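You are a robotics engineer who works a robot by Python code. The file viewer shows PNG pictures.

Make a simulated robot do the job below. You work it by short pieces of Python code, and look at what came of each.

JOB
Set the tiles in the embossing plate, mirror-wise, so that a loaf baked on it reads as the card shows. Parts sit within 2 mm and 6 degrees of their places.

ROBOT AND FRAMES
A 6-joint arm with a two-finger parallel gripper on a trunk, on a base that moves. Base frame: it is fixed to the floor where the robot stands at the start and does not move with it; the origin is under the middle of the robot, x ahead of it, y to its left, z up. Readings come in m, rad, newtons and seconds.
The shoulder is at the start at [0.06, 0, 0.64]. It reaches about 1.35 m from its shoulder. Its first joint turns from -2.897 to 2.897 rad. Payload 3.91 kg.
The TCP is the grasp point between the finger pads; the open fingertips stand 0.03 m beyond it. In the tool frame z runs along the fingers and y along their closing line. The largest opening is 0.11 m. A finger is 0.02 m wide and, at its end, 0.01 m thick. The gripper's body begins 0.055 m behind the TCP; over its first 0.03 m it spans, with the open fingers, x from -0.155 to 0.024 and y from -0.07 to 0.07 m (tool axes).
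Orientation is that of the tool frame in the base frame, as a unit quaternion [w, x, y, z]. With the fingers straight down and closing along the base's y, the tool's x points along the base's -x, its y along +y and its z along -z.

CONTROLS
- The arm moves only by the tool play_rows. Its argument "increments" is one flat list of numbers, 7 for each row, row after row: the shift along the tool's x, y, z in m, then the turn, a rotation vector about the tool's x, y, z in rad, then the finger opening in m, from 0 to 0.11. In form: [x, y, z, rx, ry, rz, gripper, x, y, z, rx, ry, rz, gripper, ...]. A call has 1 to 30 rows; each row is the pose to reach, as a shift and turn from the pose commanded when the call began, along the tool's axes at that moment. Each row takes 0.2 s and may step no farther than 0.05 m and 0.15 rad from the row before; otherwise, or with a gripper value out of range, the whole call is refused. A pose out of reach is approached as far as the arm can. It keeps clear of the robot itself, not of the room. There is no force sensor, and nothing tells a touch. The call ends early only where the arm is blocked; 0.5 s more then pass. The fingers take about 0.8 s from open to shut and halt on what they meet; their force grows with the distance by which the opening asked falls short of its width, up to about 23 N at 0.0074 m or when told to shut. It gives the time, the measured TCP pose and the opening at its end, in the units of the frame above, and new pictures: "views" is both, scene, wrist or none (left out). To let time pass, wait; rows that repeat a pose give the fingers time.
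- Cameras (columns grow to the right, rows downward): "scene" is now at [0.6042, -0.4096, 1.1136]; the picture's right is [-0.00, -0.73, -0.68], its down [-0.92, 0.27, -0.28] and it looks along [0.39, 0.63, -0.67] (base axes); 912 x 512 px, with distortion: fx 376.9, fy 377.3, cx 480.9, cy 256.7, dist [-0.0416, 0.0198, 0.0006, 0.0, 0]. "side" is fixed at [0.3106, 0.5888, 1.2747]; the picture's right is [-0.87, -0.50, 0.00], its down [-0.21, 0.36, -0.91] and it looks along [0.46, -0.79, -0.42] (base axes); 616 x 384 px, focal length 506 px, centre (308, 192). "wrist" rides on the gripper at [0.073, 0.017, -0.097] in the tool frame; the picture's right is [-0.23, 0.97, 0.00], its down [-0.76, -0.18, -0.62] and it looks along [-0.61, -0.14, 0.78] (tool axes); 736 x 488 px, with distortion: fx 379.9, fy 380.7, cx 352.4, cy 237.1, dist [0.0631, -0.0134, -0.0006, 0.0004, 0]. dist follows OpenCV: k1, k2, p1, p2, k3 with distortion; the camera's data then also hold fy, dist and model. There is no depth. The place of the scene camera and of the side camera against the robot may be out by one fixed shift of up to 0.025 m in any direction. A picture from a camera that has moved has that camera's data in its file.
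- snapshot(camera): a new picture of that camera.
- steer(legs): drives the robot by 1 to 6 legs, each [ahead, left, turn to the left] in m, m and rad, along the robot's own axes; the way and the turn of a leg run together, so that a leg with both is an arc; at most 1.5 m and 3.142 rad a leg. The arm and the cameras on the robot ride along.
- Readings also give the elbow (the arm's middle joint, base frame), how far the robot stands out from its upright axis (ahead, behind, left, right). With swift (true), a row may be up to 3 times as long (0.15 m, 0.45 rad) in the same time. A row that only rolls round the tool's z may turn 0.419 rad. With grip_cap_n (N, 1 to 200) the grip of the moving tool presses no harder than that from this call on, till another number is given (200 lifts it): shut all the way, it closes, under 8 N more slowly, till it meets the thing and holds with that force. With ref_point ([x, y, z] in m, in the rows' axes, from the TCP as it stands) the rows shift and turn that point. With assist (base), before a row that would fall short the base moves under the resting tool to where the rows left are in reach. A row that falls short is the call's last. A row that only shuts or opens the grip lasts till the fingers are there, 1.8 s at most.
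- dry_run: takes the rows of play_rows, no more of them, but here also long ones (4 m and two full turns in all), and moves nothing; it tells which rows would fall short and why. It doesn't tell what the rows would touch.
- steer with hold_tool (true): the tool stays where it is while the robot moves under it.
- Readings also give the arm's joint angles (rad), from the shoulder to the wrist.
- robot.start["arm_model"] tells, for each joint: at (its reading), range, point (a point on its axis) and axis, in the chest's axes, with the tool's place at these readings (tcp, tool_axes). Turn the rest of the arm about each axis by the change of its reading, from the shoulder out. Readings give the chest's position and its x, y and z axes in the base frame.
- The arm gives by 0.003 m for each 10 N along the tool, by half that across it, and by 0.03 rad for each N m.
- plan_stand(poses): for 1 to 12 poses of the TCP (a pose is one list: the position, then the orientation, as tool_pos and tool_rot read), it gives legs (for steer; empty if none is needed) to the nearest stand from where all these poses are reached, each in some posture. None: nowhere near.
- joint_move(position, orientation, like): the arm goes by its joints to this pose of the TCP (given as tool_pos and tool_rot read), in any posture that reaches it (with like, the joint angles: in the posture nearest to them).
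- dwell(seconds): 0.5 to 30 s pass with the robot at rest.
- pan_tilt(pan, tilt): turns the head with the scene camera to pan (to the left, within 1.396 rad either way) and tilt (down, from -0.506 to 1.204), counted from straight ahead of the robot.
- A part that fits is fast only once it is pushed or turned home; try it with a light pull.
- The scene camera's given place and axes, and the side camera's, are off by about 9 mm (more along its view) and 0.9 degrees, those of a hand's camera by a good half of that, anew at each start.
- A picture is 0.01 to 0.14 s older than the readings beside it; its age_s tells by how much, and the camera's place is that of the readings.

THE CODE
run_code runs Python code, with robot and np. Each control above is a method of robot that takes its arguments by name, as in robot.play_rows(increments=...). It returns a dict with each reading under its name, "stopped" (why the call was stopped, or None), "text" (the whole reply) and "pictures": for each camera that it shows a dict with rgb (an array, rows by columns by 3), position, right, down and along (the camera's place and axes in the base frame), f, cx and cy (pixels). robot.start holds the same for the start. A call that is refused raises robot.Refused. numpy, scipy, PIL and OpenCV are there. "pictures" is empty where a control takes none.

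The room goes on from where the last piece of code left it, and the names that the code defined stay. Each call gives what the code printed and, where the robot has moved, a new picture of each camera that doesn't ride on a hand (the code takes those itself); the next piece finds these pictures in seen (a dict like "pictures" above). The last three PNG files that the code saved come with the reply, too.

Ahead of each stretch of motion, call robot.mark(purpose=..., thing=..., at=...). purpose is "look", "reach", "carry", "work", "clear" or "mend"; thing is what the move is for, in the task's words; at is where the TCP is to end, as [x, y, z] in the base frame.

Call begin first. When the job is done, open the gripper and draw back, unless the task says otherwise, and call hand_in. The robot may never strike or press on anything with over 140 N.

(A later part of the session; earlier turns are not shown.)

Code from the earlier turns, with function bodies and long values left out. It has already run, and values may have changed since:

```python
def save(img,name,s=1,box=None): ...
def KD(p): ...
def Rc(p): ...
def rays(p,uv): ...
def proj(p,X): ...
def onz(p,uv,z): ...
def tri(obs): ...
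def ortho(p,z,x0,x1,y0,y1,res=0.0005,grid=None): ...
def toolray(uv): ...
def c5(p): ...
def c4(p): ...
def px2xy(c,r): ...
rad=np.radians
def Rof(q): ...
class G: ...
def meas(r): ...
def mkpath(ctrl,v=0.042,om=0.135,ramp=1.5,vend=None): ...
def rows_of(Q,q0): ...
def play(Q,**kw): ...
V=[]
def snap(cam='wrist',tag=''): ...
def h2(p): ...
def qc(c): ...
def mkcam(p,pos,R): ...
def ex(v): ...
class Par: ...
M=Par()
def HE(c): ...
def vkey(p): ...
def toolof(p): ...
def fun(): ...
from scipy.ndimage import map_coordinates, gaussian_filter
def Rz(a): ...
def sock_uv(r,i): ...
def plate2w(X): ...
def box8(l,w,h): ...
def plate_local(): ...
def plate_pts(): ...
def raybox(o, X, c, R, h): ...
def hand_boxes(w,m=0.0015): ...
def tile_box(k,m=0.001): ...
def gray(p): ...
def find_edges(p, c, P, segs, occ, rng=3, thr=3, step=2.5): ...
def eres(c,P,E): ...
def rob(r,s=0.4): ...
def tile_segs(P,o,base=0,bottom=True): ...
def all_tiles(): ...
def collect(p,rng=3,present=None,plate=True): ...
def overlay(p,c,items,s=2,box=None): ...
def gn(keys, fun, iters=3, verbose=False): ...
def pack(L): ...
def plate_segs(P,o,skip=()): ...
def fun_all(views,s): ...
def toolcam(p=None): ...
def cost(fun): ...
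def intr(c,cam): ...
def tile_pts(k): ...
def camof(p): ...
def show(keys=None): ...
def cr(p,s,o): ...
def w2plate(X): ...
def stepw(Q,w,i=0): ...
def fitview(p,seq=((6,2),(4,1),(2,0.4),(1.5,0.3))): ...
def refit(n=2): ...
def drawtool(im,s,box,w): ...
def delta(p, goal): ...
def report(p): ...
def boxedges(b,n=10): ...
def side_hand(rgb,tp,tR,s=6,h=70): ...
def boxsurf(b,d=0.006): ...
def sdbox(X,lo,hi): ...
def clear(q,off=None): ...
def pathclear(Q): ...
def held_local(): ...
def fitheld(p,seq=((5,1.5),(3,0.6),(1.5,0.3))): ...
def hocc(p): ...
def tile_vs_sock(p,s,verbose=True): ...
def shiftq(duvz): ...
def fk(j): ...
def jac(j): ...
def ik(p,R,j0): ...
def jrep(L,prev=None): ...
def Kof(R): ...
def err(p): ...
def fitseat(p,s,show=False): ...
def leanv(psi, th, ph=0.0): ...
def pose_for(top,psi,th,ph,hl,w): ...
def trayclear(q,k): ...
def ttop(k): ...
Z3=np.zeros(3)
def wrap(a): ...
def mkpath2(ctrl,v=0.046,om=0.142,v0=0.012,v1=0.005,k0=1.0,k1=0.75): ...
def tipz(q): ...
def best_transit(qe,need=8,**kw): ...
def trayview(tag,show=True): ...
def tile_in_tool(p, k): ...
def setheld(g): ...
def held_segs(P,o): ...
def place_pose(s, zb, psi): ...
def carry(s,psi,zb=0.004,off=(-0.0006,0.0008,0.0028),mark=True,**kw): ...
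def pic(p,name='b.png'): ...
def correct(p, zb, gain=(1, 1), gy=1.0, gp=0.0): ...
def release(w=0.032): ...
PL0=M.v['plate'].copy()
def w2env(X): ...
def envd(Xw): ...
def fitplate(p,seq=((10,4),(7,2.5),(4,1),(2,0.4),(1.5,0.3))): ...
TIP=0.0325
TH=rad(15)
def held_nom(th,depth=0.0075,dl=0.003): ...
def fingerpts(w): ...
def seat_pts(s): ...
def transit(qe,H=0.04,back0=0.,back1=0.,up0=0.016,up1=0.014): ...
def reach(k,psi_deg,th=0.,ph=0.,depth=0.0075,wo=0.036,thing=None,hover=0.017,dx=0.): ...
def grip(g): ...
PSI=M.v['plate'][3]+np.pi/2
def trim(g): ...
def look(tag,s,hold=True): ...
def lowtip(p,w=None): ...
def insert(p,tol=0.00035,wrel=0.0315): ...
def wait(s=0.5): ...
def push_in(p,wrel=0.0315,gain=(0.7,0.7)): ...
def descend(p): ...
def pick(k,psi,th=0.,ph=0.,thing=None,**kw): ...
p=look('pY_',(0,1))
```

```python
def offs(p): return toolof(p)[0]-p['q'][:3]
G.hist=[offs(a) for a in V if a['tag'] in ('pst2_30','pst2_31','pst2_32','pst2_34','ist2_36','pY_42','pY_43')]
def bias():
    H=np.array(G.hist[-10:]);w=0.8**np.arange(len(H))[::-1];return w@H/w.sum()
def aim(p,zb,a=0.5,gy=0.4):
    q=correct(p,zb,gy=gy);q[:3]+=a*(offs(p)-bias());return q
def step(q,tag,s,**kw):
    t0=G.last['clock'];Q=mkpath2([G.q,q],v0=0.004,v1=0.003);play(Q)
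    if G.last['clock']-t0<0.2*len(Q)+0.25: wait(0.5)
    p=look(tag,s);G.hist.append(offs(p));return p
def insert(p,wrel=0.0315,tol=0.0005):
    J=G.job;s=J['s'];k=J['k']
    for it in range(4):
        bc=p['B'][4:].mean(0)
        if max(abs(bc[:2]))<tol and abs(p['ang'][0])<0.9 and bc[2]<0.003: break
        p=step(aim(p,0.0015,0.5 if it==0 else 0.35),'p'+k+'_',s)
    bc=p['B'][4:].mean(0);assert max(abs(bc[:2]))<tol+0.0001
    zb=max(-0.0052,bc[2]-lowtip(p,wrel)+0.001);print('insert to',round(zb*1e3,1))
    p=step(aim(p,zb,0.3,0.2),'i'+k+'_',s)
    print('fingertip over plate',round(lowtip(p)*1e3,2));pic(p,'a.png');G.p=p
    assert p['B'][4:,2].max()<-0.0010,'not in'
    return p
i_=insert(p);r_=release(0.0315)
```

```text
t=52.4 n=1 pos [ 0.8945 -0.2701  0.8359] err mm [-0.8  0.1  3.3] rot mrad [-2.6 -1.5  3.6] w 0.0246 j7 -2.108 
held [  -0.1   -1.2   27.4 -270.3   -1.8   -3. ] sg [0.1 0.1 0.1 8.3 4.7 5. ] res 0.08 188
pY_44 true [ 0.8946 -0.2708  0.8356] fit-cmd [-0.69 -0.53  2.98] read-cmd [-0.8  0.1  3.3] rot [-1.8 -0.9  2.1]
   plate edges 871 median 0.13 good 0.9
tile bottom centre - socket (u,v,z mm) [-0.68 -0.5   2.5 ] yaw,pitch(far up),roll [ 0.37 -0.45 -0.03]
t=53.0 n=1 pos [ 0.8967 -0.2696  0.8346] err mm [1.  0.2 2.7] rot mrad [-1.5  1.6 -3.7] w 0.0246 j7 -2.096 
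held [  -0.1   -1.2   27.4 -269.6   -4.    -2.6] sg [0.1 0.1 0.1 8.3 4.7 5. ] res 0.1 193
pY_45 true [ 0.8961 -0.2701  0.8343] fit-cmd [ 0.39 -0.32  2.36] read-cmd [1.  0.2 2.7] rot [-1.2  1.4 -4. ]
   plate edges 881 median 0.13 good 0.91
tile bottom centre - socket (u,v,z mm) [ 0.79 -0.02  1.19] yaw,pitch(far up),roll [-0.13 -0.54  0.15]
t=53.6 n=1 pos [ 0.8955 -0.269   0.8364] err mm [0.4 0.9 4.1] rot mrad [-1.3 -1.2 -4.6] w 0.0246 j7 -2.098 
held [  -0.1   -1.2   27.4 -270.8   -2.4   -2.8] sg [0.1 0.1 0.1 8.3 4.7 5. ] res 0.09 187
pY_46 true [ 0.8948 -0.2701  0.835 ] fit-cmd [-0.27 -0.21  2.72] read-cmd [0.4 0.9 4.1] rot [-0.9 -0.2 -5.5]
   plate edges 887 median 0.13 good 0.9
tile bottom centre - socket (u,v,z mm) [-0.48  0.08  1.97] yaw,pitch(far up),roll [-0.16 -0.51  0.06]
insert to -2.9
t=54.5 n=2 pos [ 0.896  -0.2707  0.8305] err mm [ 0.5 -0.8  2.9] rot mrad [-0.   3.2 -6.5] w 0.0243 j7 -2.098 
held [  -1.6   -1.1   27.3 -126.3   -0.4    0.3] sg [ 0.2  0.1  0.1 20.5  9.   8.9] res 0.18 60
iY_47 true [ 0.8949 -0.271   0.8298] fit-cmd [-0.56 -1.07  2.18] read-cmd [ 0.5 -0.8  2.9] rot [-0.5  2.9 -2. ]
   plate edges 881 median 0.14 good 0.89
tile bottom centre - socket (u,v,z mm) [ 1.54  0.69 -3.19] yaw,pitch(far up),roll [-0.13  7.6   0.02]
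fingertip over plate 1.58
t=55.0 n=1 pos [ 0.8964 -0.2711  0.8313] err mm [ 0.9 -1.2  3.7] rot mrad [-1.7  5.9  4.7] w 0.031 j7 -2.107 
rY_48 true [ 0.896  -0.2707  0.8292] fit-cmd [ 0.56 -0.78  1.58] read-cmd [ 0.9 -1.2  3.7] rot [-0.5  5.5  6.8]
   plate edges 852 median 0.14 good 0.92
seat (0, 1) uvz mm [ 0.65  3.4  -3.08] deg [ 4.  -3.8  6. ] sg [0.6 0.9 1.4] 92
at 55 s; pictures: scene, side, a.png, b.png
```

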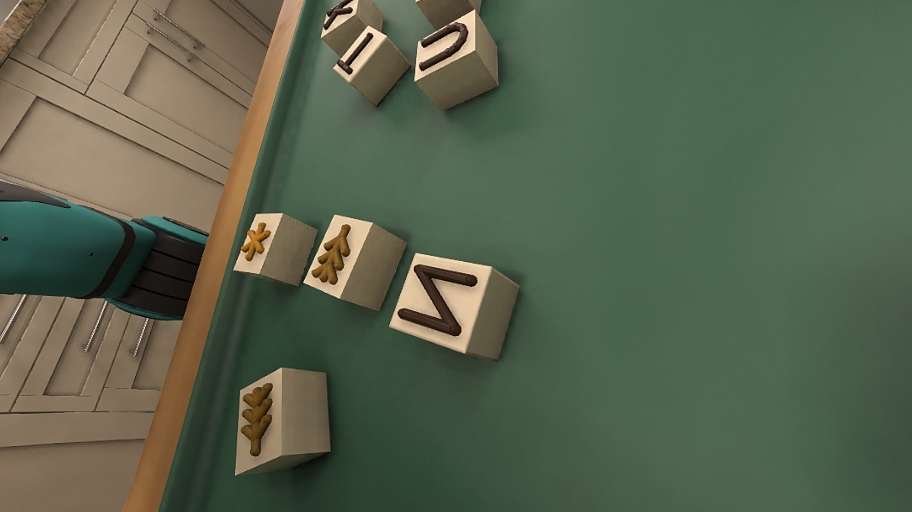

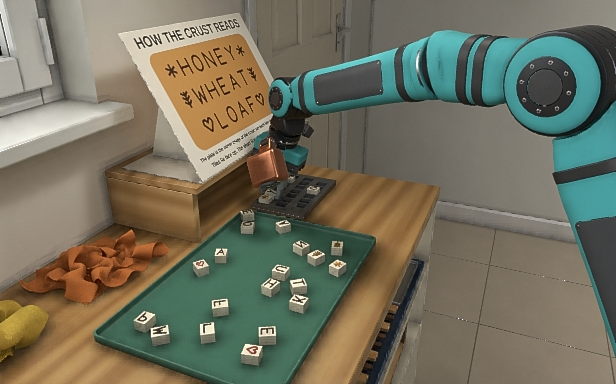

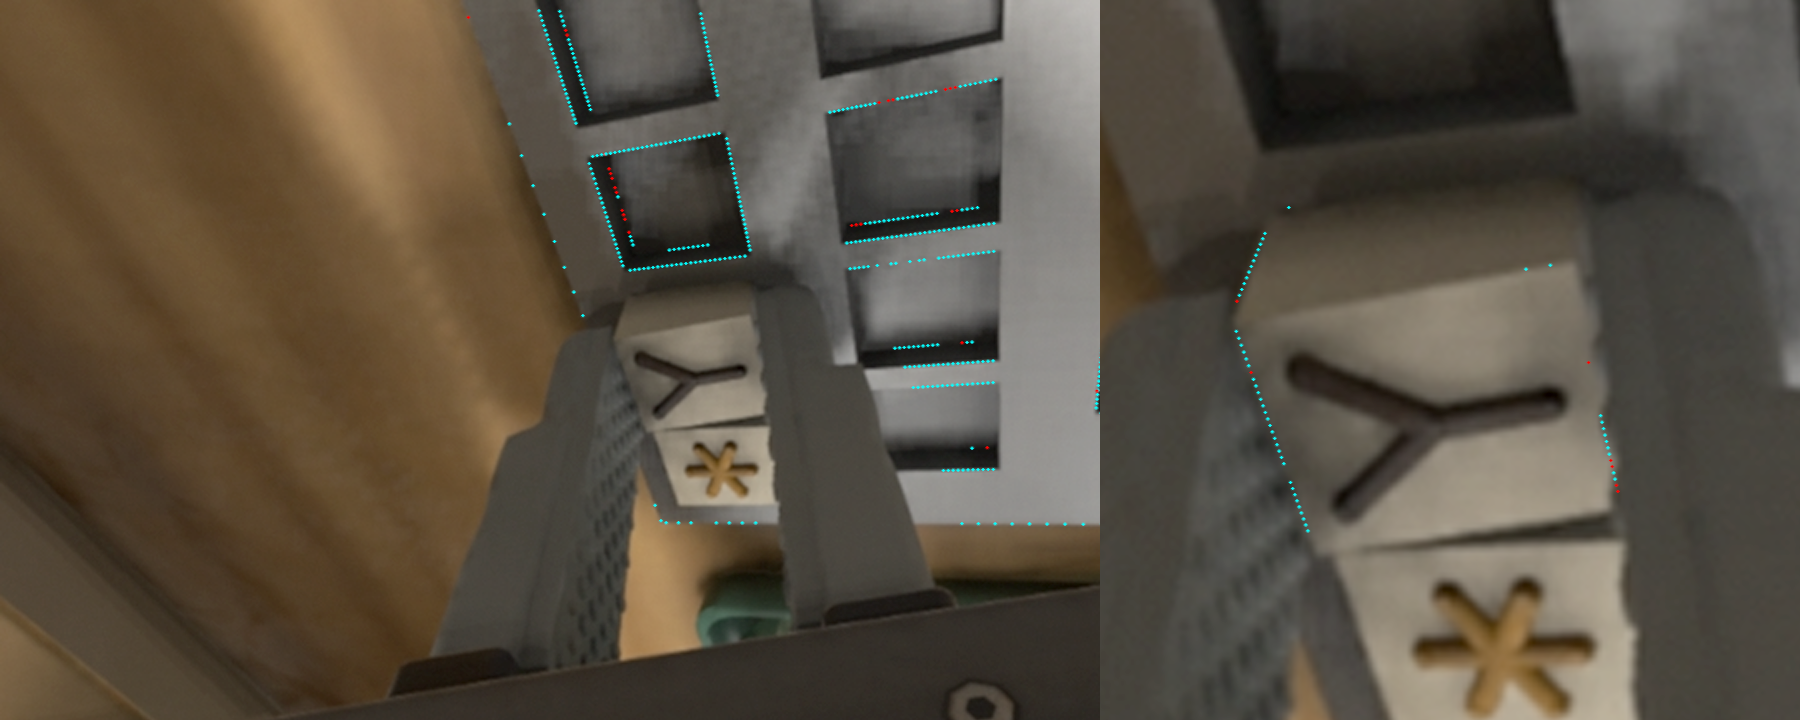

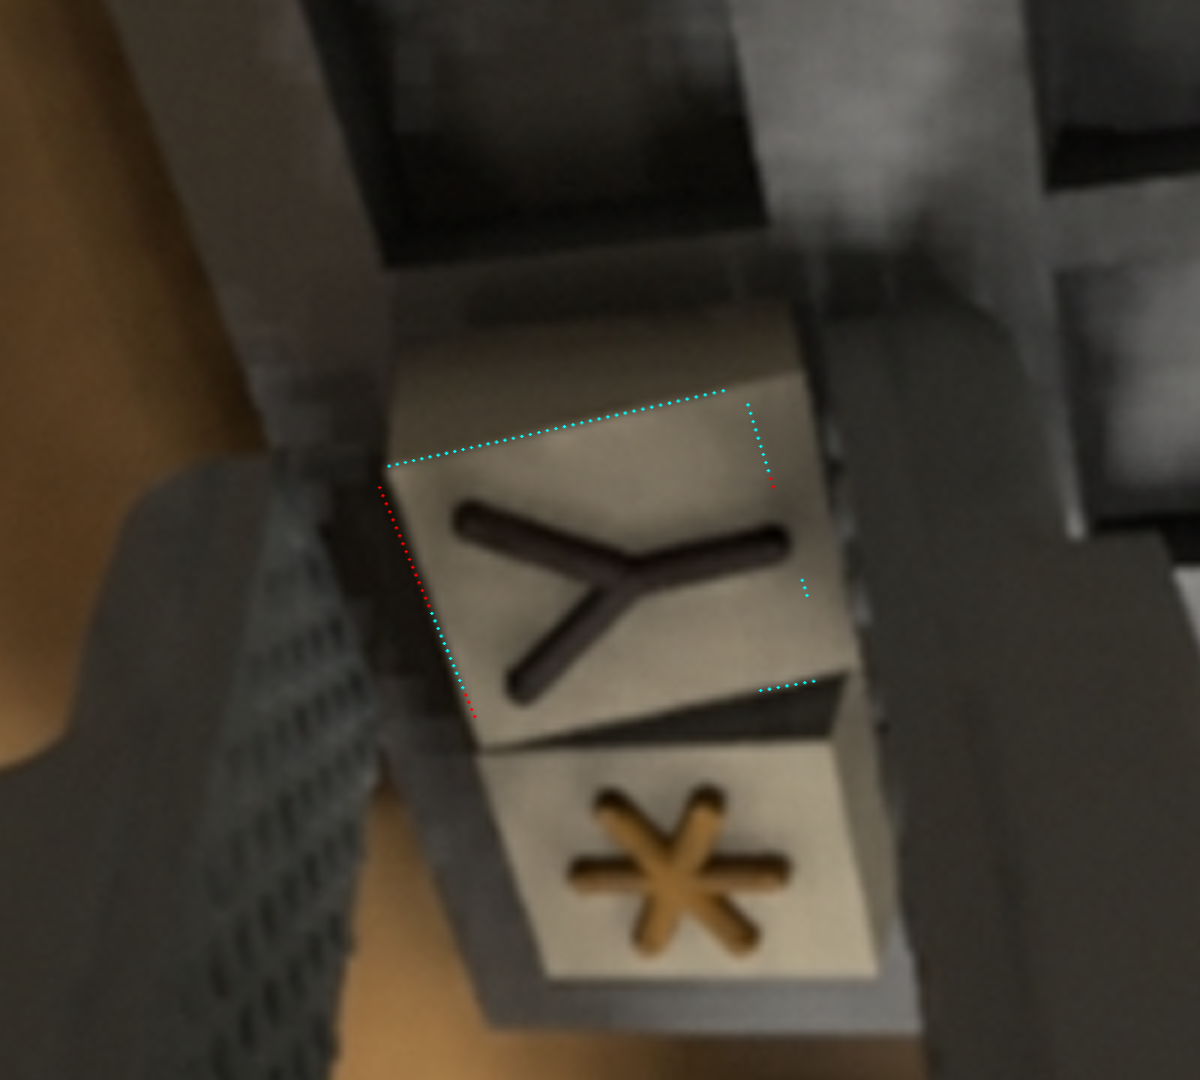

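```python
p=look('tY_',None,False)
def fittilt(p,s,init,name='b.png'):
    M.add('seat',init,[0.003,0.0004,0.004,0.03,0.3,0.03]);c=camof(p);pp=dict(p);pp['placed']=[a for a in p['placed'] if a!=s];occ=[(a,b,h-0.0012) for a,b,h in hocc(pp)]
    for rng,sc in ((5,2),(3,1),(2,0.5),(1.5,0.3)):
        P=seat_pts(s);ctr=P[:4].mean(0);S=[(i,(i+1)%4,0,ctr) for i in range(4)]+[(1,5,0,ctr),(2,6,0,ctr)]
        E=find_edges(p,c,P,S,occ,rng,thr=2.5,step=1.5);gn(['seat'],lambda:pack([(eres(c,seat_pts(s),E),sc,1.0)]),2)
    print('seat',(M.v['seat'][:3]*1e3).round(2),np.degrees(M.v['seat'][3:]).round(1),M.sg['seat']*1e3,len(E))
    B=w2plate(seat_pts(s))-sock_uv(*s);print((B*1e3).round(2))
    im=overlay(p,c,[(seat_pts(s),E),(plate_pts(),p['Ep'])],7,(270,100,440,260));save((255*(im/255.)**0.65).astype(np.uint8),name)
    M.add('seat',np.zeros(6),[0.002,0.002,0.004,0.2,0.2,0.05]);return B
B=fittilt(p,(0,1),[-0.002,0,0.003,0,-0.24,0])
tp,tR=toolof(p)
print('finger inner tips',((w2plate(tp+np.array([[0,-0.0157,TIP],[0,0.0157,TIP]])@tR.T)-sock_uv(0,1))*1e3).round(2))
```

```text
tY_49 true [ 0.896  -0.2707  0.8292] fit-cmd [ 0.56 -0.78  1.58] read-cmd [ 0.9 -1.2  3.7] rot [-0.4  5.4  6.8]
   plate edges 851 median 0.15 good 0.92
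seat [-3.41 -0.15  2.37] [  0.5 -16.3  -0. ] [ 0.1683  0.2329  0.3748  9.3387 15.5759  8.245 ] 147
[[  8.16   9.89  15.95]
 [  8.18 -10.22  15.79]
 [-14.98 -10.19   9.  ]
 [-15.     9.92   9.16]
 [ 12.62  10.01   0.73]
 [ 12.64 -10.1    0.57]
 [-10.52 -10.07  -6.22]
 [-10.54  10.04  -6.06]]
finger inner tips [[ 15.99  -0.56  10.61]
 [-14.38  -0.77   2.65]]
at 55 s; pictures: b.png
```

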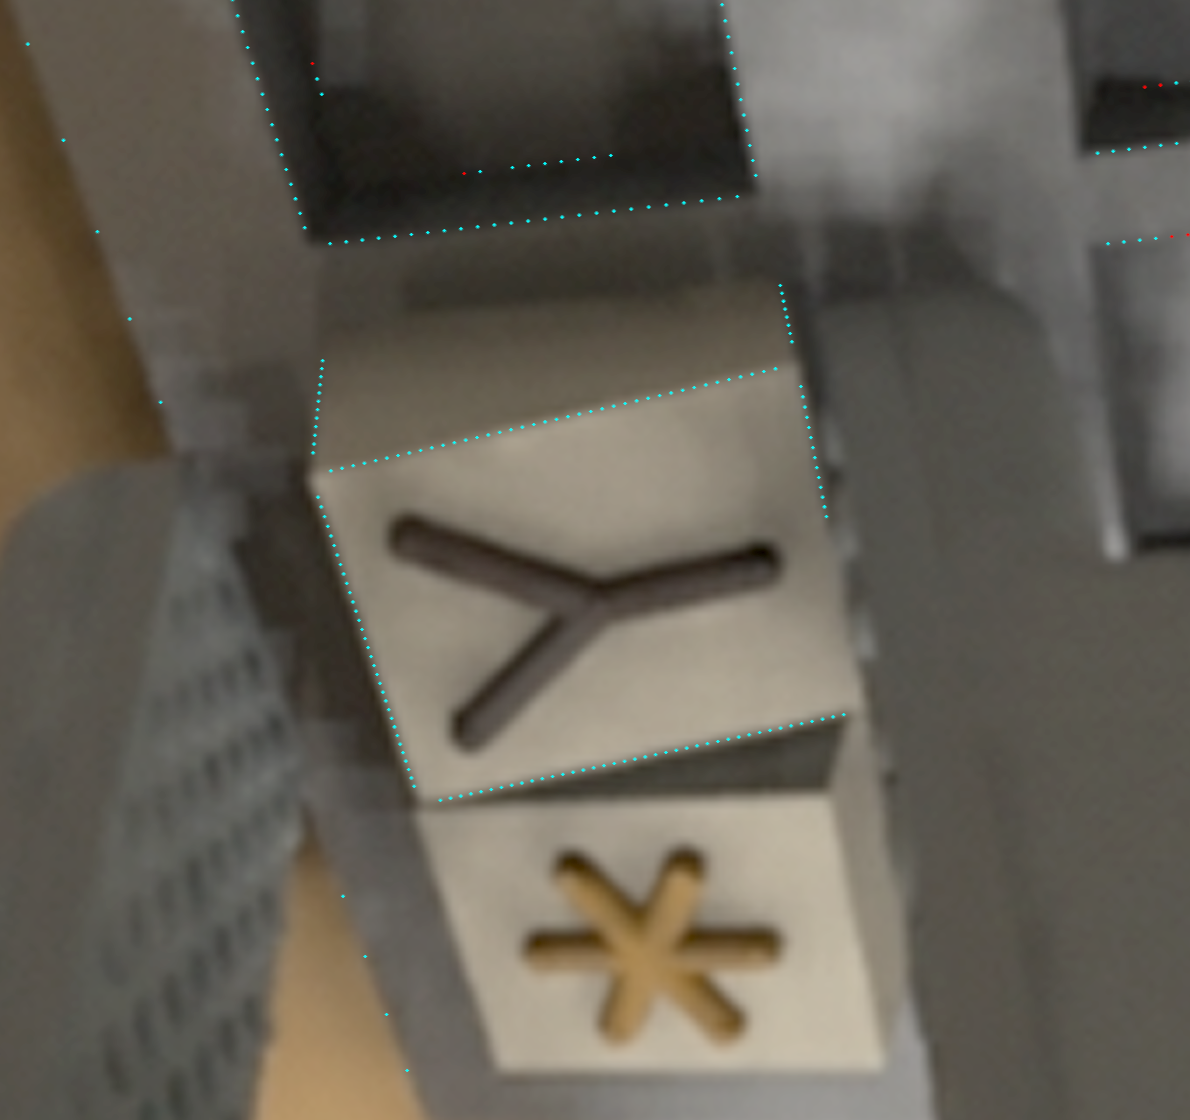

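```python
fitplate(p,((2,0.4),(1.5,0.3)));PSI=M.v['plate'][3]+np.pi/2
G.off=np.array([0.0,-0.0003,0.002])
qe=pose_for(plate2w([0,0,0.003]),PSI,0,0,np.array([0,0,TIP]),0.027);qe[:3]-=G.off
q0=G.q.copy();a=q0.copy();a[:3]-=Rof(q0)[:,2]*0.016;b=a.copy();b[:3]-=Rof(q0)[:,2]*0.012;d=qe.copy();d[2]+=0.014;c=d.copy();c[2]+=0.012
Q=stepw(mkpath2([q0,a,b,c,d,qe],v=0.03),0.027,3)
def platetile_clear(Q,skip=()):
    out=9
    for q in np.vstack([Q,(Q[1:]+Q[:-1])/2]):
        X=w2plate(q[:3]+G.off+fingerpts(q[6])@Rof(q).T)
        for s in G.placed:
            if s in skip: continue
            c=sock_uv(*s);out=min(out,sdbox(X-c,(-0.012,-0.01,0),(0.012,0.01,0.0112)).min())
    return round(out*1e3,1)
print(len(Q),pathclear(Q),platetile_clear(Q,[(0,1)]))
print([ (w2plate(q[:3]+G.off+Rof(q)@[0,-0.0157,TIP])-sock_uv(0,1)).round(4).tolist() for q in Q])
robot.mark(purpose='mend',thing='embossing plate',at=[float(v) for v in qe[:3]+G.off-[0,0,0.003]])
assert pathclear(Q)[0]>3
play(Q);p=look('dr_',None,False);print('tips over plate',lowtip(p));pic(p)
```

```text
plate shift from start (u,v mm, deg) [-4.1 -0.7] 0.2 res 0.16 782
6 (7.0, 'body') 4.5
[[0.0113, 0.0002, 0.0263], [-0.0012, -0.0145, 0.035], [-0.0158, -0.0369, 0.0307], [-0.0243, -0.05, 0.0197], [-0.0243, -0.05, 0.0088], [-0.0243, -0.05, 0.003]]
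t=56.6 n=6 pos [ 0.8701 -0.3228  0.8273] err mm [-0.6  1.1  2.7] rot mrad [-1.5  1.3  1.4] w 0.027 j7 -2.086 
dr_50 true [ 0.8708 -0.3242  0.8274] fit-cmd [ 0.11 -0.28  2.82] read-cmd [-0.6  1.1  2.7] rot [0.6 2.9 3.2]
   plate edges 638 median 0.14 good 0.94
tips over plate 0.003747148029460523
at 57 s; pictures: scene, side, b.png
```

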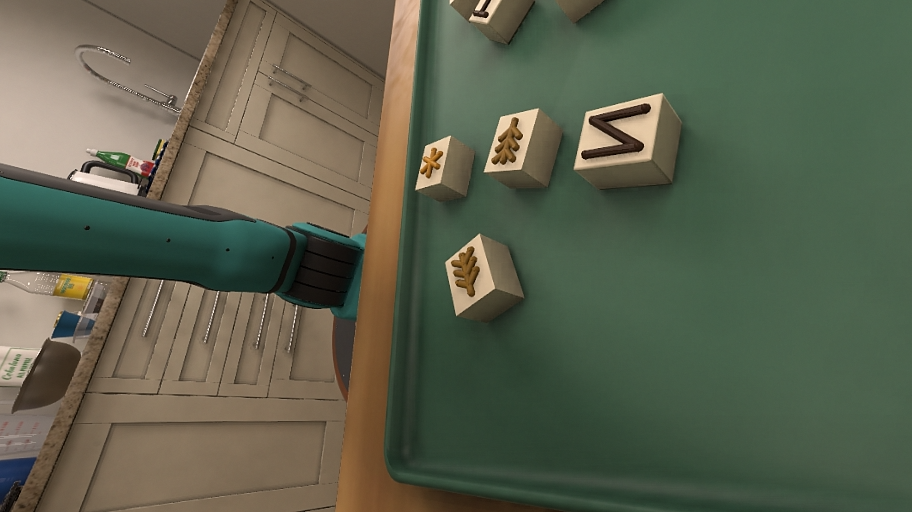

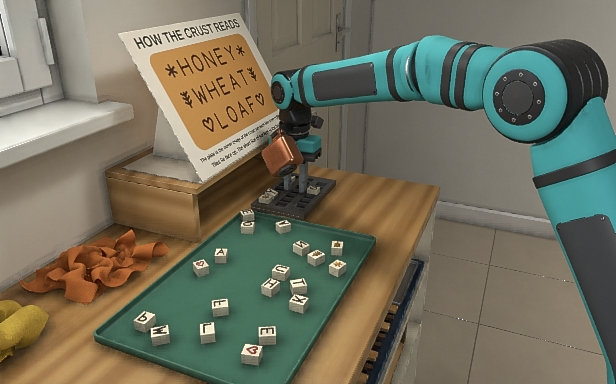

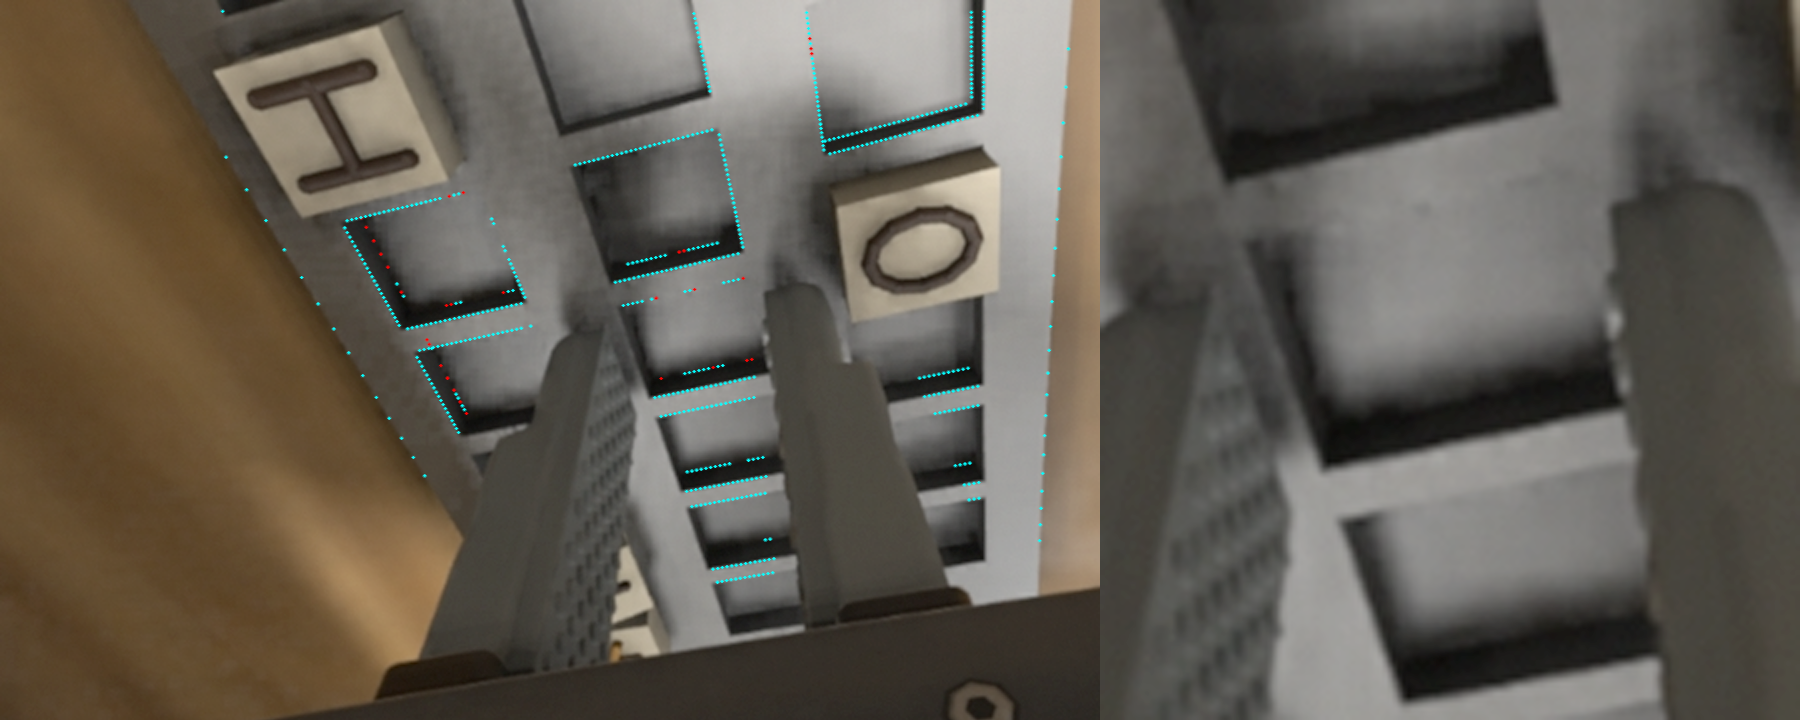

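```python
un=Rz(PL0[3])@[-1,0,0]
q1=G.q.copy();q1[2]-=0.0060
Q=[G.q+(q1-G.q)*0.6,q1]
for s_ in (0.001,0.004,0.009,0.015,0.020,0.0235,0.025):
    q=q1.copy();q[:3]+=un*s_;Q.append(q)
robot.mark(purpose='mend',thing='embossing plate',at=[float(v) for v in Q[-1][:3]+[0,0,0.0045]])
play(Q)
M.v['plate'][:3]+=un*0.0245
p=snap('wrist','dr2');p['tiles']=[];p['placed']=tuple(G.placed);fitplate(p);report(p);print('tips over plate',lowtip(p));pic(p)
print('tool in plate frame',w2plate(toolof(p)[0]))
```

```text
t=58.4 n=9 pos [ 0.8485 -0.3253  0.8241] err mm [2.6 1.8 5.5] rot mrad [ 0.2 -2.8  1.4] w 0.0258 j7 -2.098 
plate shift from start (u,v mm, deg) [-24.2  -0.7] -2.34 res 0.63 254
dr2 true [ 0.8484 -0.3253  0.8238] fit-cmd [2.49 1.83 5.2 ] read-cmd [2.6 1.8 5.5] rot [ 0.3 -1.7  1.6]
tips over plate 0.0001616341747452399
tool in plate frame [-0.0022  0.0017  0.0327]
at 58 s; pictures: scene, side, b.png
```

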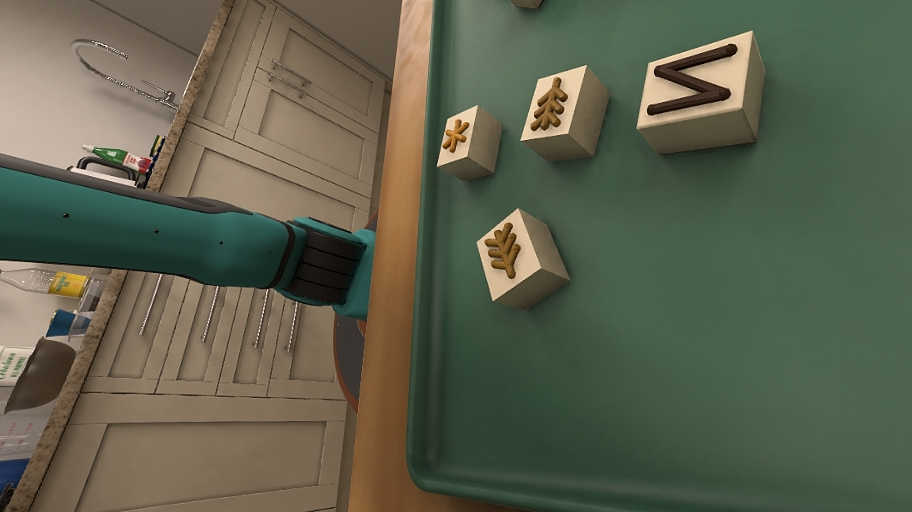

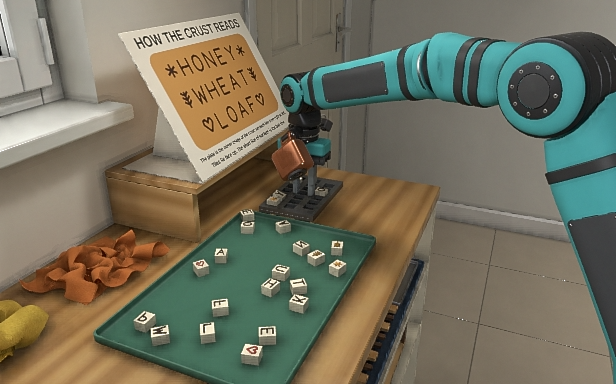

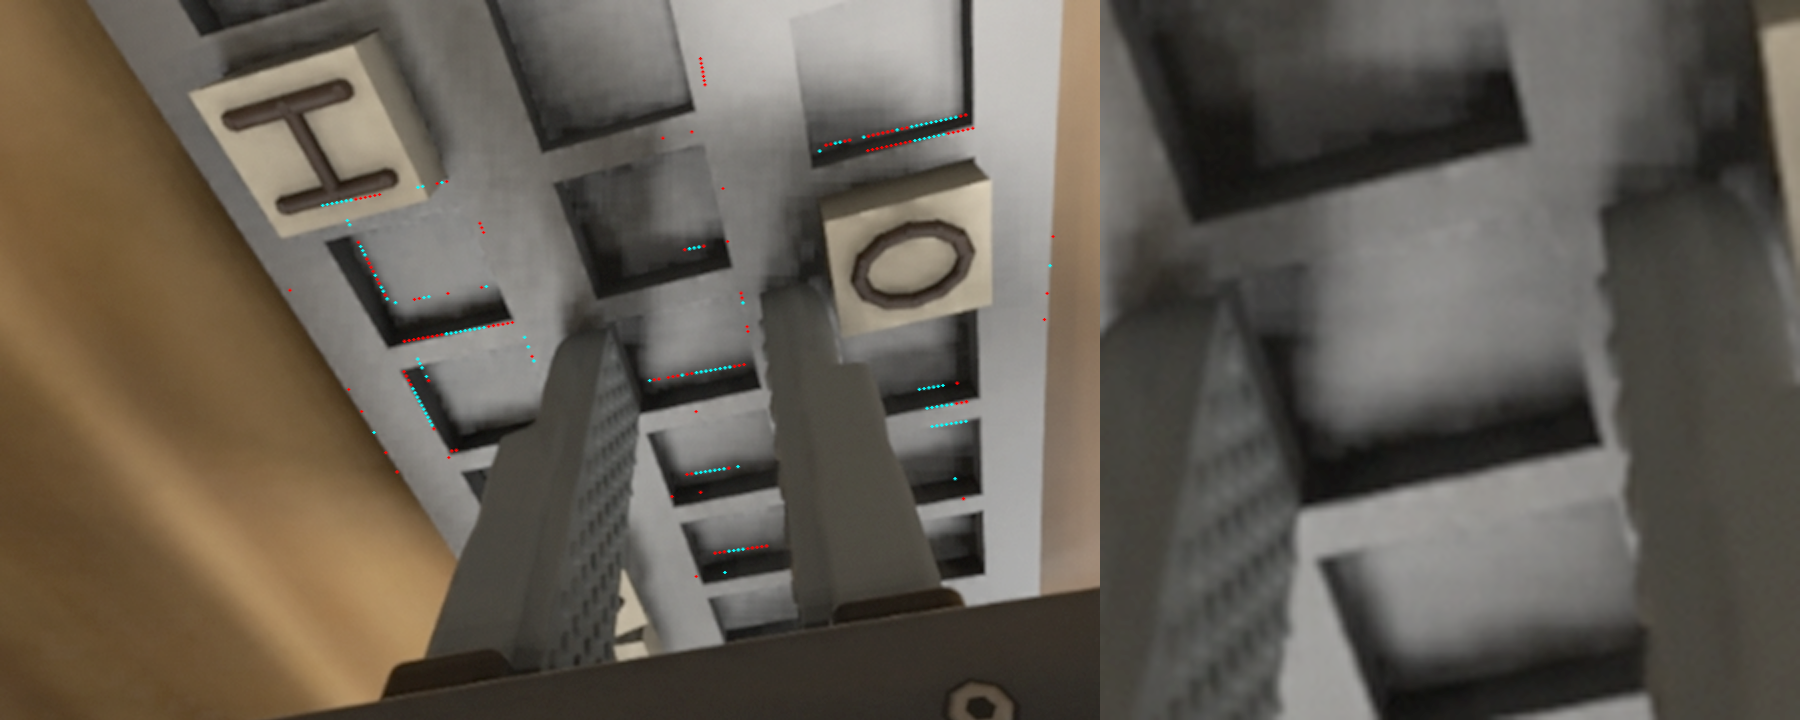

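```python
def coarse(p,rng=0.004,step=0.0008):
    # best shift of the plate model in its own plane, by gradient strength along its edges
    c=camof(p);P=plate_pts();S=plate_segs(P,c['position'],p['placed']);occ=hocc(p);X=[];Tg=[]
    for i,j,pol,ins in S:
        t=np.linspace(0.15,0.85,6)[:,None];X.append(P[i]+t*(P[j]-P[i]));Tg.append(np.repeat([(P[j]-P[i])/np.linalg.norm(P[j]-P[i])],6,0))
    X=np.vstack(X);Tg=np.vstack(Tg);ok=((X-c['position'])@c['along']>0.04)
    for b in occ: ok&=~raybox(c['position'],X,*b)
    X=X[ok];Tg=Tg[ok];uv=proj(c,X);t=proj(c,X+1e-4*Tg)-uv;t/=np.linalg.norm(t,axis=1)[:,None]
    g=gaussian_filter(np.log(gray(p)+15),1.2);gy,gx=np.gradient(g);best=(-1,)
    R=Rz(M.v['plate'][3])
    for du in np.arange(-rng,rng+1e-6,step):
        for dv in np.arange(-rng,rng+1e-6,step):
            d=R@[du,dv,0];u=proj(c,X+d);a=map_coordinates(gx,[u[:,1],u[:,0]],order=1);b=map_coordinates(gy,[u[:,1],u[:,0]],order=1)
            sc=np.minimum(abs(-a*t[:,1]+b*t[:,0]),0.06).sum()
            if sc>best[0]: best=(sc,d)
    return best[1]
def fitplate(p,seq=((4,1.5),(3,0.8),(2,0.4),(1.5,0.3)),rng=0.005):
    k=vkey(p);M.v[k][:]=0;P0=M.v['plate'].copy();P0[:3]+=coarse(p,rng);M.add('plate',P0,[.005,.005,1e-5,.04])
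    for r_,s in seq:
        collect(p,r_);gn([k,'plate'],lambda:fun_all([p],s),2)
    print('plate shift from start (u,v mm, deg)',(w2env(M.v['plate'][:3])[:2]*1e3).round(1),np.degrees(M.v['plate'][3]-PL0[3]).round(2),'res',np.median(abs(eres(camof(p),plate_pts(),p['Ep']))).round(2),len(p['Ep']))
M.v['plate'][3]=PL0[3]+rad(0.2);fitplate(p,((7,2.5),(4,1.5),(3,0.8),(2,0.4),(1.5,0.3)));report(p);pic(p);print('tool in plate frame',w2plate(toolof(p)[0]))
PSI=M.v['plate'][3]+np.pi/2
print([clear(pose_for(plate2w(sock_uv(0,i)+[0,0,0.016-z]),PSI,rad(th),0,held_nom(0),0.03),Z3) for th in (0,4) for i in (0,6) for z in (-0.012,0.006)])
```

```text
plate shift from start (u,v mm, deg) [-24.1   1.8] 0.79 res 0.13 677
dr2 true [ 0.8485 -0.3253  0.8236] fit-cmd [2.62 1.84 5.05] read-cmd [2.6 1.8 5.5] rot [ 1.  -0.5  1.3]
tool in plate frame [-0.0021 -0.0006  0.0325]
[(0.7, 'body'), (0.7, 'body'), (-1.1, 'body'), (-1.1, 'body'), (6.1, 'body'), (6.6, 'body'), (4.2, 'body'), (4.6, 'body')]
at 58 s; pictures: b.png
```

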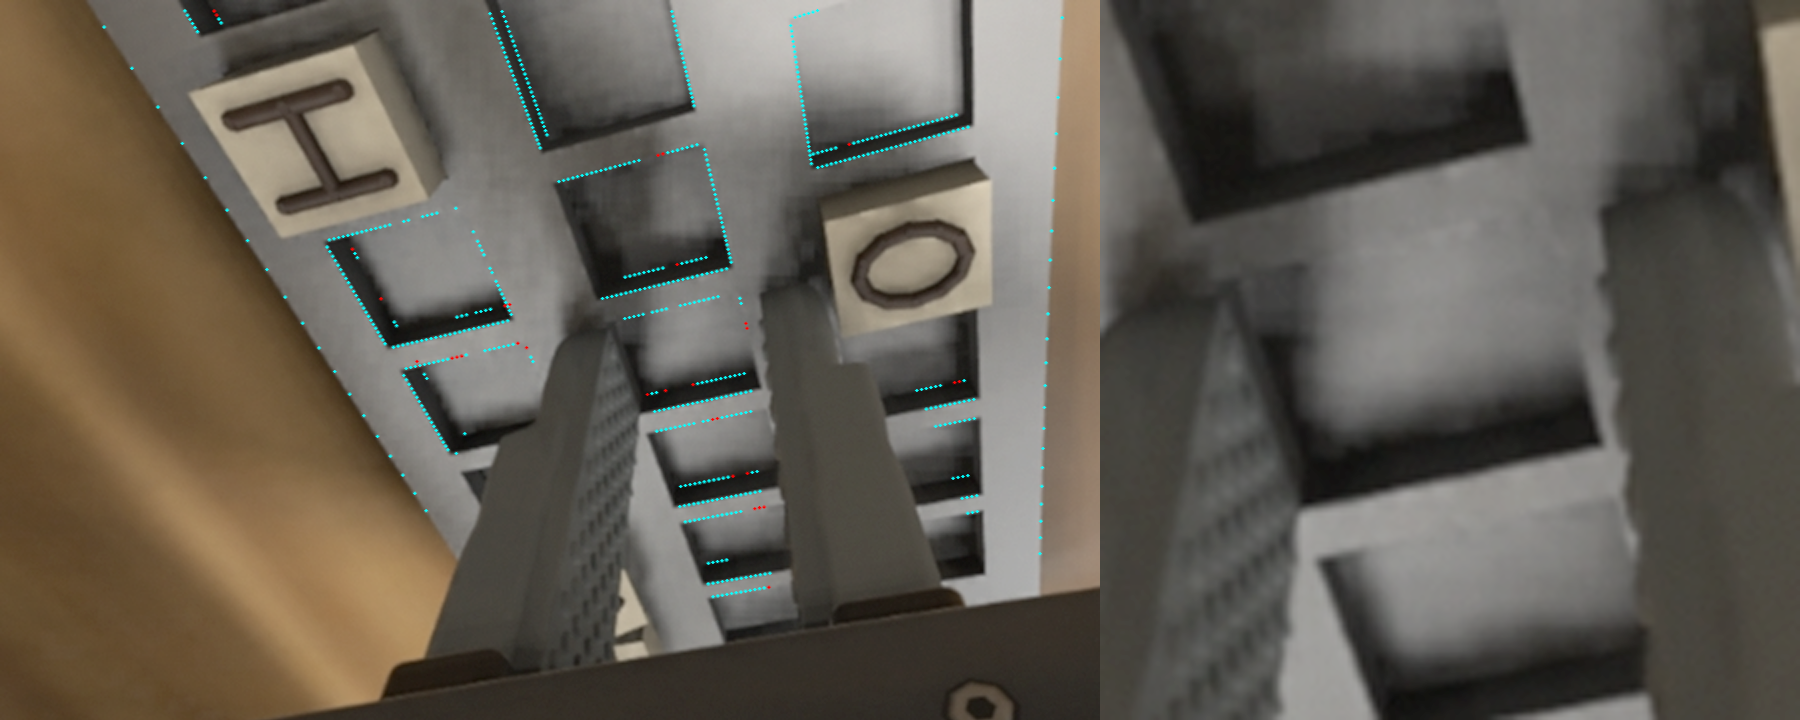

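```python
q1=G.q.copy();Q=[]
for s_ in (0.003,0.006,0.006):
    q=q1.copy();q[:3]+=un*s_;Q.append(q)
M.v['plate'][:3]+=un*0.007
TY=rad(16.3);G.off=np.array([0.0,0.0,0.002])
ytop=lambda: plate2w(sock_uv(0,1)+[-0.00341,-0.00015,0.01247])
hlY=np.array([0,0,TIP-0.004])
qe=pose_for(ytop(),PSI,TY,0,hlY+[0,0,0.012],0.031);qe[:3]-=G.off
q0=Q[-1].copy();a=q0.copy();a[2]+=0.018;b=a.copy();b[2]+=0.016;d=qe.copy();d[:3]-=Rof(qe)[:,2]*0.008
Q2=mkpath2([q0,a,b,d,qe],v=0.03,v0=0.006);Q2[:,6]=q1[6];Q2[3:,6]=0.031
Q=np.vstack([Q,Q2]);print(len(Q),pathclear(Q),platetile_clear(Q2[2:],[(0,1)]))
print([ ((w2plate(q[:3]+G.off+Rof(q)@[0,0.0157,TIP])-sock_uv(0,1))*1e3).round().tolist() for q in Q2])
assert pathclear(Q)[0]>3
robot.mark(purpose='mend',thing='embossing plate',at=[float(v) for v in Q[2][:3]+[0,0,0.005]])
play(Q[:3])
robot.mark(purpose='mend',thing='tile Y',at=[float(v) for v in pose_for(ytop(),PSI,TY,0,hlY,0.031)[:3]])
play(Q[3:])
p=snap('wrist','hY2');p['tiles']=[];p['placed']=tuple(G.placed);fitplate(p,((6,2.5),(4,1.5),(3,0.8),(2,0.4),(1.5,0.3)));report(p);pic(p,'a.png')
B=fittilt(p,(0,1),[-0.00341,-0.00015,0.00237,0,-TY,0])
```

```text
9 (40.4, 'body') 11.0
[[-60.0, -52.0, 5.0], [-60.0, -52.0, 24.0], [-45.0, -31.0, 27.0], [-31.0, -12.0, 24.0], [-24.0, -3.0, 20.0], [-21.0, -0.0, 16.0]]
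t=59.2 n=3 pos [ 0.8401 -0.3278  0.8242] err mm [0.2 0.1 5.6] rot mrad [ 0.2 -2.8  1.4] w 0.0262 j7 -2.105 
t=61.0 n=6 pos [ 0.863  -0.2724  0.8442] err mm [ 1.6 -0.1  3.8] rot mrad [ 1.3  1.4 -3. ] w 0.0309 j7 -2.143 
plate shift from start (u,v mm, deg) [-30.2   1. ] 0.74 res 0.13 760
hY2 true [ 0.863  -0.2724  0.8422] fit-cmd [ 1.61 -0.04  1.79] read-cmd [ 1.6 -0.1  3.8] rot [ 0.6  2.7 -3. ]
seat [-3.64 -0.24  2.47] [  0.5 -16.9   0. ] [ 0.1855  0.2305  0.4241 10.6633 17.3742  7.8736] 158
[[  7.9    9.8   16.16]
 [  7.93 -10.31  15.98]
 [-15.17 -10.28   8.98]
 [-15.2    9.83   9.16]
 [ 12.5    9.94   0.99]
 [ 12.53 -10.17   0.81]
 [-10.57 -10.14  -6.19]
 [-10.6    9.97  -6.01]]
at 61 s; pictures: scene, side, a.png, b.png
```

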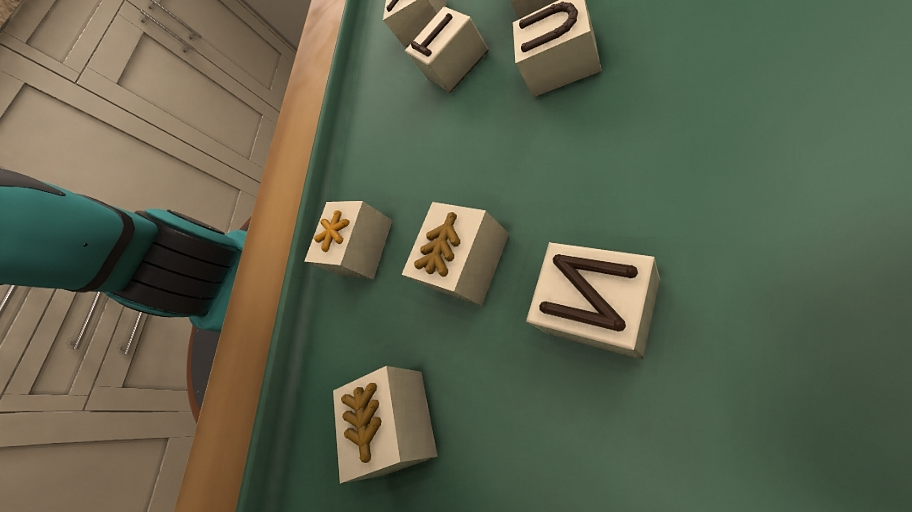

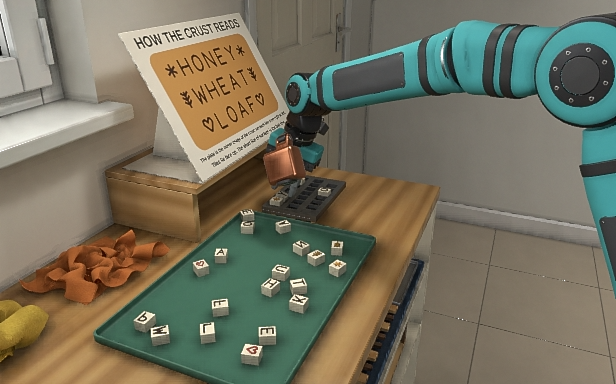

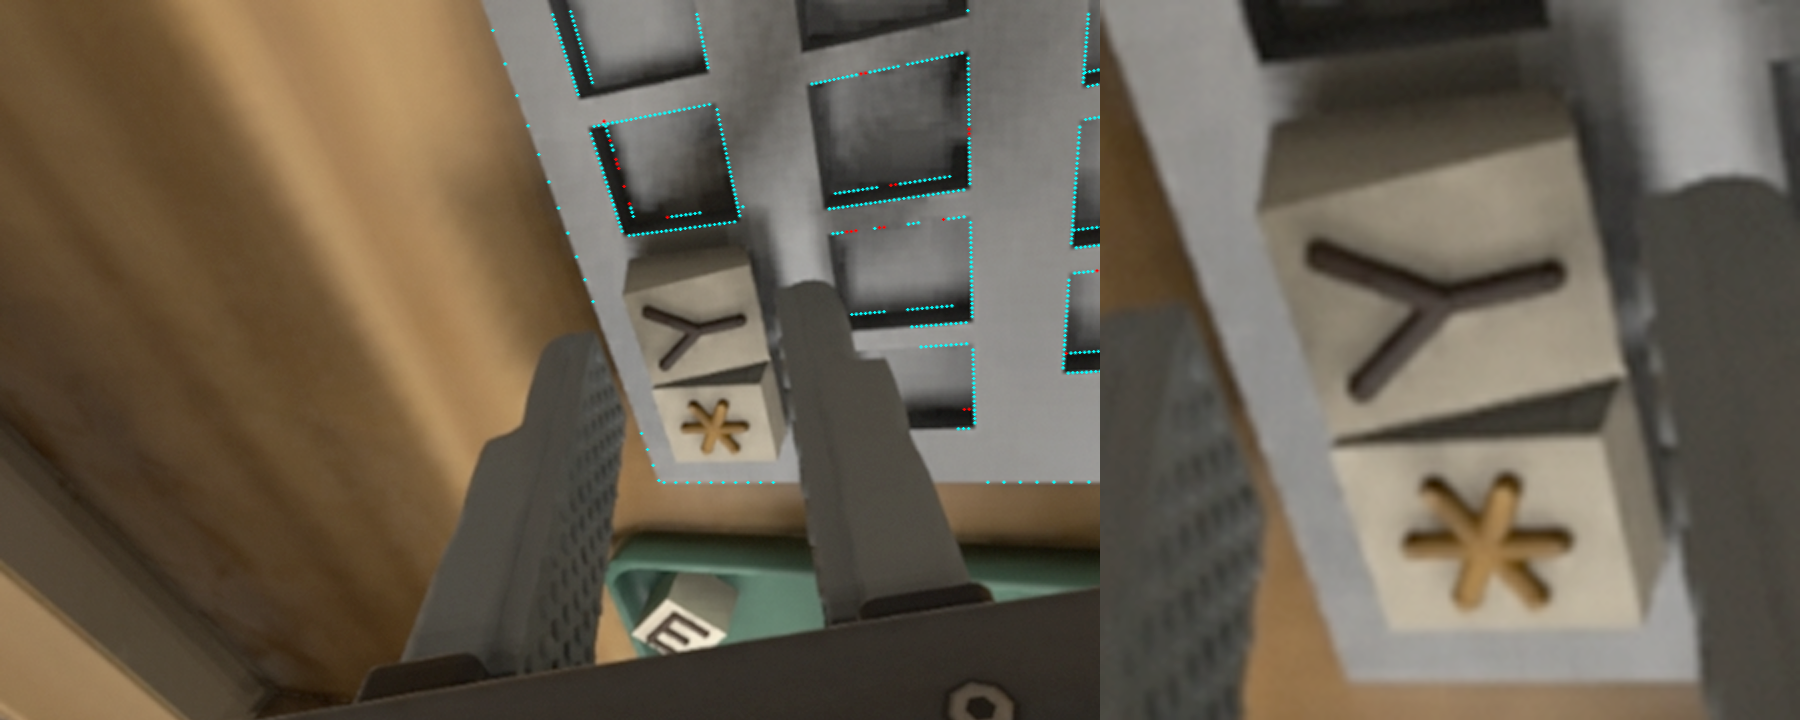

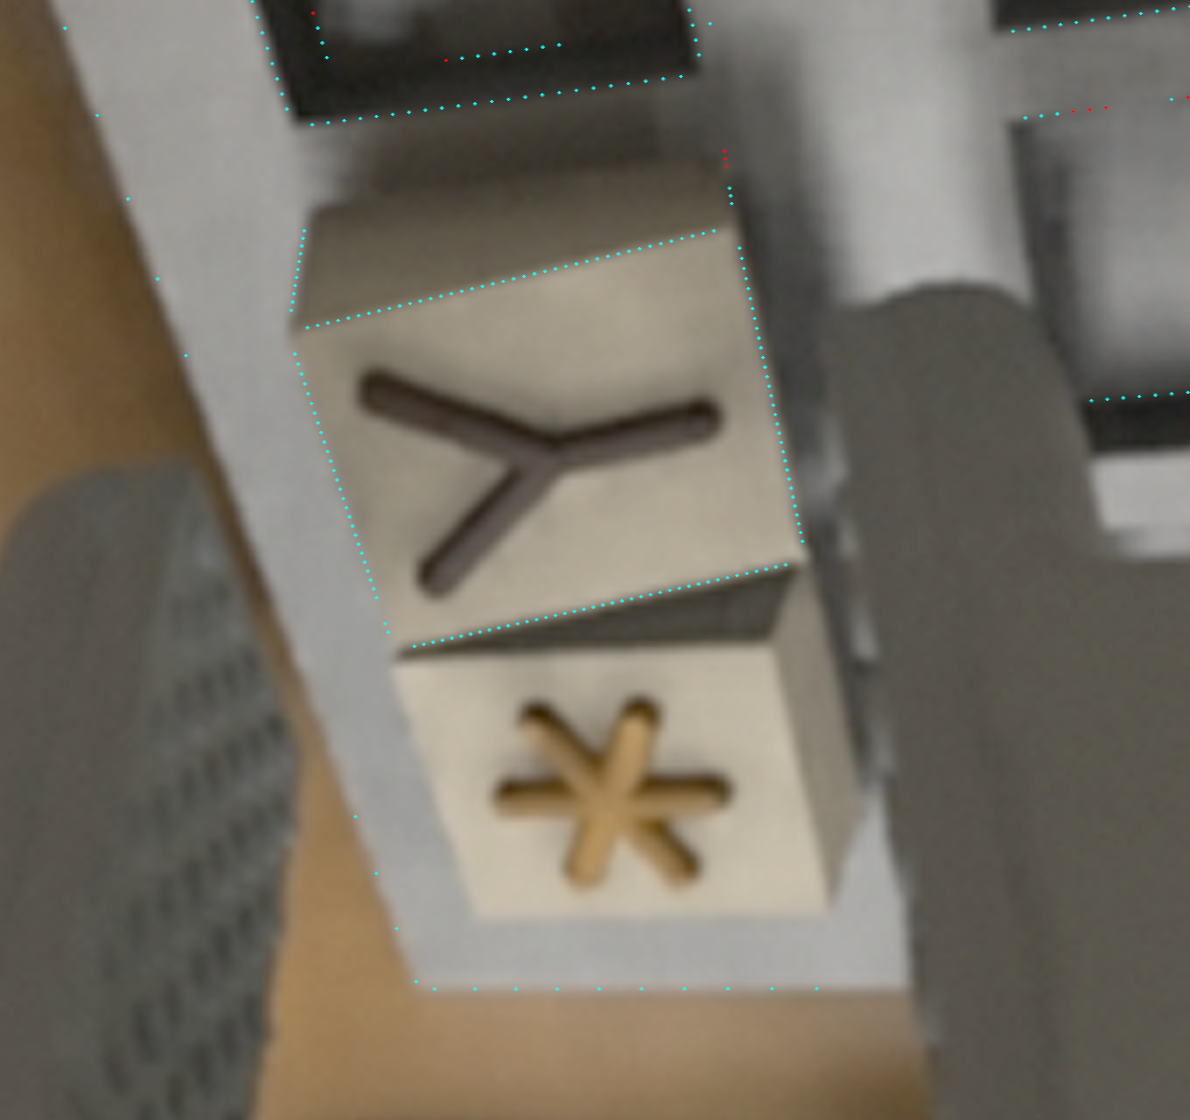

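```python
PSI=M.v['plate'][3]+np.pi/2;TY=rad(16.5)
ytop=lambda: plate2w(sock_uv(0,1)+[-0.0035,-0.0002,0.0125])
qg=pose_for(ytop(),PSI,TY,0,hlY,0.031);off=0.5*offs(p)+0.5*np.array([0.0005,0,0.002]);qg[:3]-=off
play(mkpath2([G.q,qg],v0=0.006,v1=0.004));p=look('gY2_',None,False)
tp,tR=toolof(p);d=tR.T@(ytop()-tp);print('top in tool',d*1e3,'tip over plate',lowtip(p)*1e3)
assert abs(d[1])<0.0015 and abs(d[2]-hlY[2])<0.0013
G.job=dict(k='Y',th=0,ph=0,s=(0,1),thing='tile Y',hl=hlY);del G.placed[(0,1)]
M.add('held',[d[0],0,d[2],0,0,0],[0.001,0.0006,0.0004,0.03,0.02,0.012])
q=G.q.copy();q[6]=0.016;play([q],grip_cap_n=16)
def held_segs(P,o):
    ctr=P[:4].mean(0);S=[];lean=M.v['held'][3]<-0.12
    for i in range(4):
        j=(i+1)%4;mid=(P[i]+P[j])/2;nn=(mid-ctr)/np.linalg.norm(mid-ctr)
        if nn[1]>0.7 and not lean: continue
        S.append((i,j,0 if nn[0]<-0.7 else -1,ctr))
        if nn[0]>0.7:
            cf=(P[i]+P[j]+P[4+i]+P[4+j])/4
            S+=[(i,4+i,0,cf),(j,4+j,0,cf)]+([] if getattr(G,'sunk',False) else [(4+i,4+j,0,mid)])
    return S
G.sunk=True;p=look('cY2_',(0,1));pic(p);print((p['B']*1e3).round(2))
```

```text
t=61.8 n=2 pos [ 0.8656 -0.2731  0.831 ] err mm [ 1.  -0.5  2. ] rot mrad [ 1.   5.1 -3.7] w 0.0309 j7 -2.145 
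gY2_53 true [ 0.8657 -0.2722  0.8302] fit-cmd [1.14 0.39 1.2 ] read-cmd [ 1.  -0.5  2. ] rot [ 0.6  4.9 -3.2]
   plate edges 826 median 0.13 good 0.95
top in tool [ 0.4059 -0.1949 27.7928] tip over plate 0.800470518939056
t=62.8 n=1 pos [ 0.8661 -0.2729  0.8305] err mm [ 1.5 -0.3  1.5] rot mrad [ 3.8  2.2 -1.8] w 0.0231 j7 -2.149 
held [ 0.2 -0.1 27.6  7.7 -7.   1.6] sg [ 0.2  0.1  0.3 15.   8.6  7.4] res 0.15 131
cY2_54 true [ 0.8658 -0.2721  0.8298] fit-cmd [1.18 0.52 0.74] read-cmd [ 1.5 -0.3  1.5] rot [ 4.   1.4 -1.3]
   plate edges 885 median 0.13 good 0.95
tile bottom centre - socket (u,v,z mm) [ 1.12  0.35 -2.9 ] yaw,pitch(far up),roll [-0.24 16.9   0.65]
[[-15.04  -9.82   8.65]
 [-15.03  10.29   8.87]
 [  8.06  10.19  15.89]
 [  8.05  -9.92  15.66]
 [-10.44  -9.66  -6.52]
 [-10.42  10.46  -6.3 ]
 [ 12.67  10.36   0.72]
 [ 12.66  -9.75   0.49]]
at 63 s; pictures: scene, side, b.png
```

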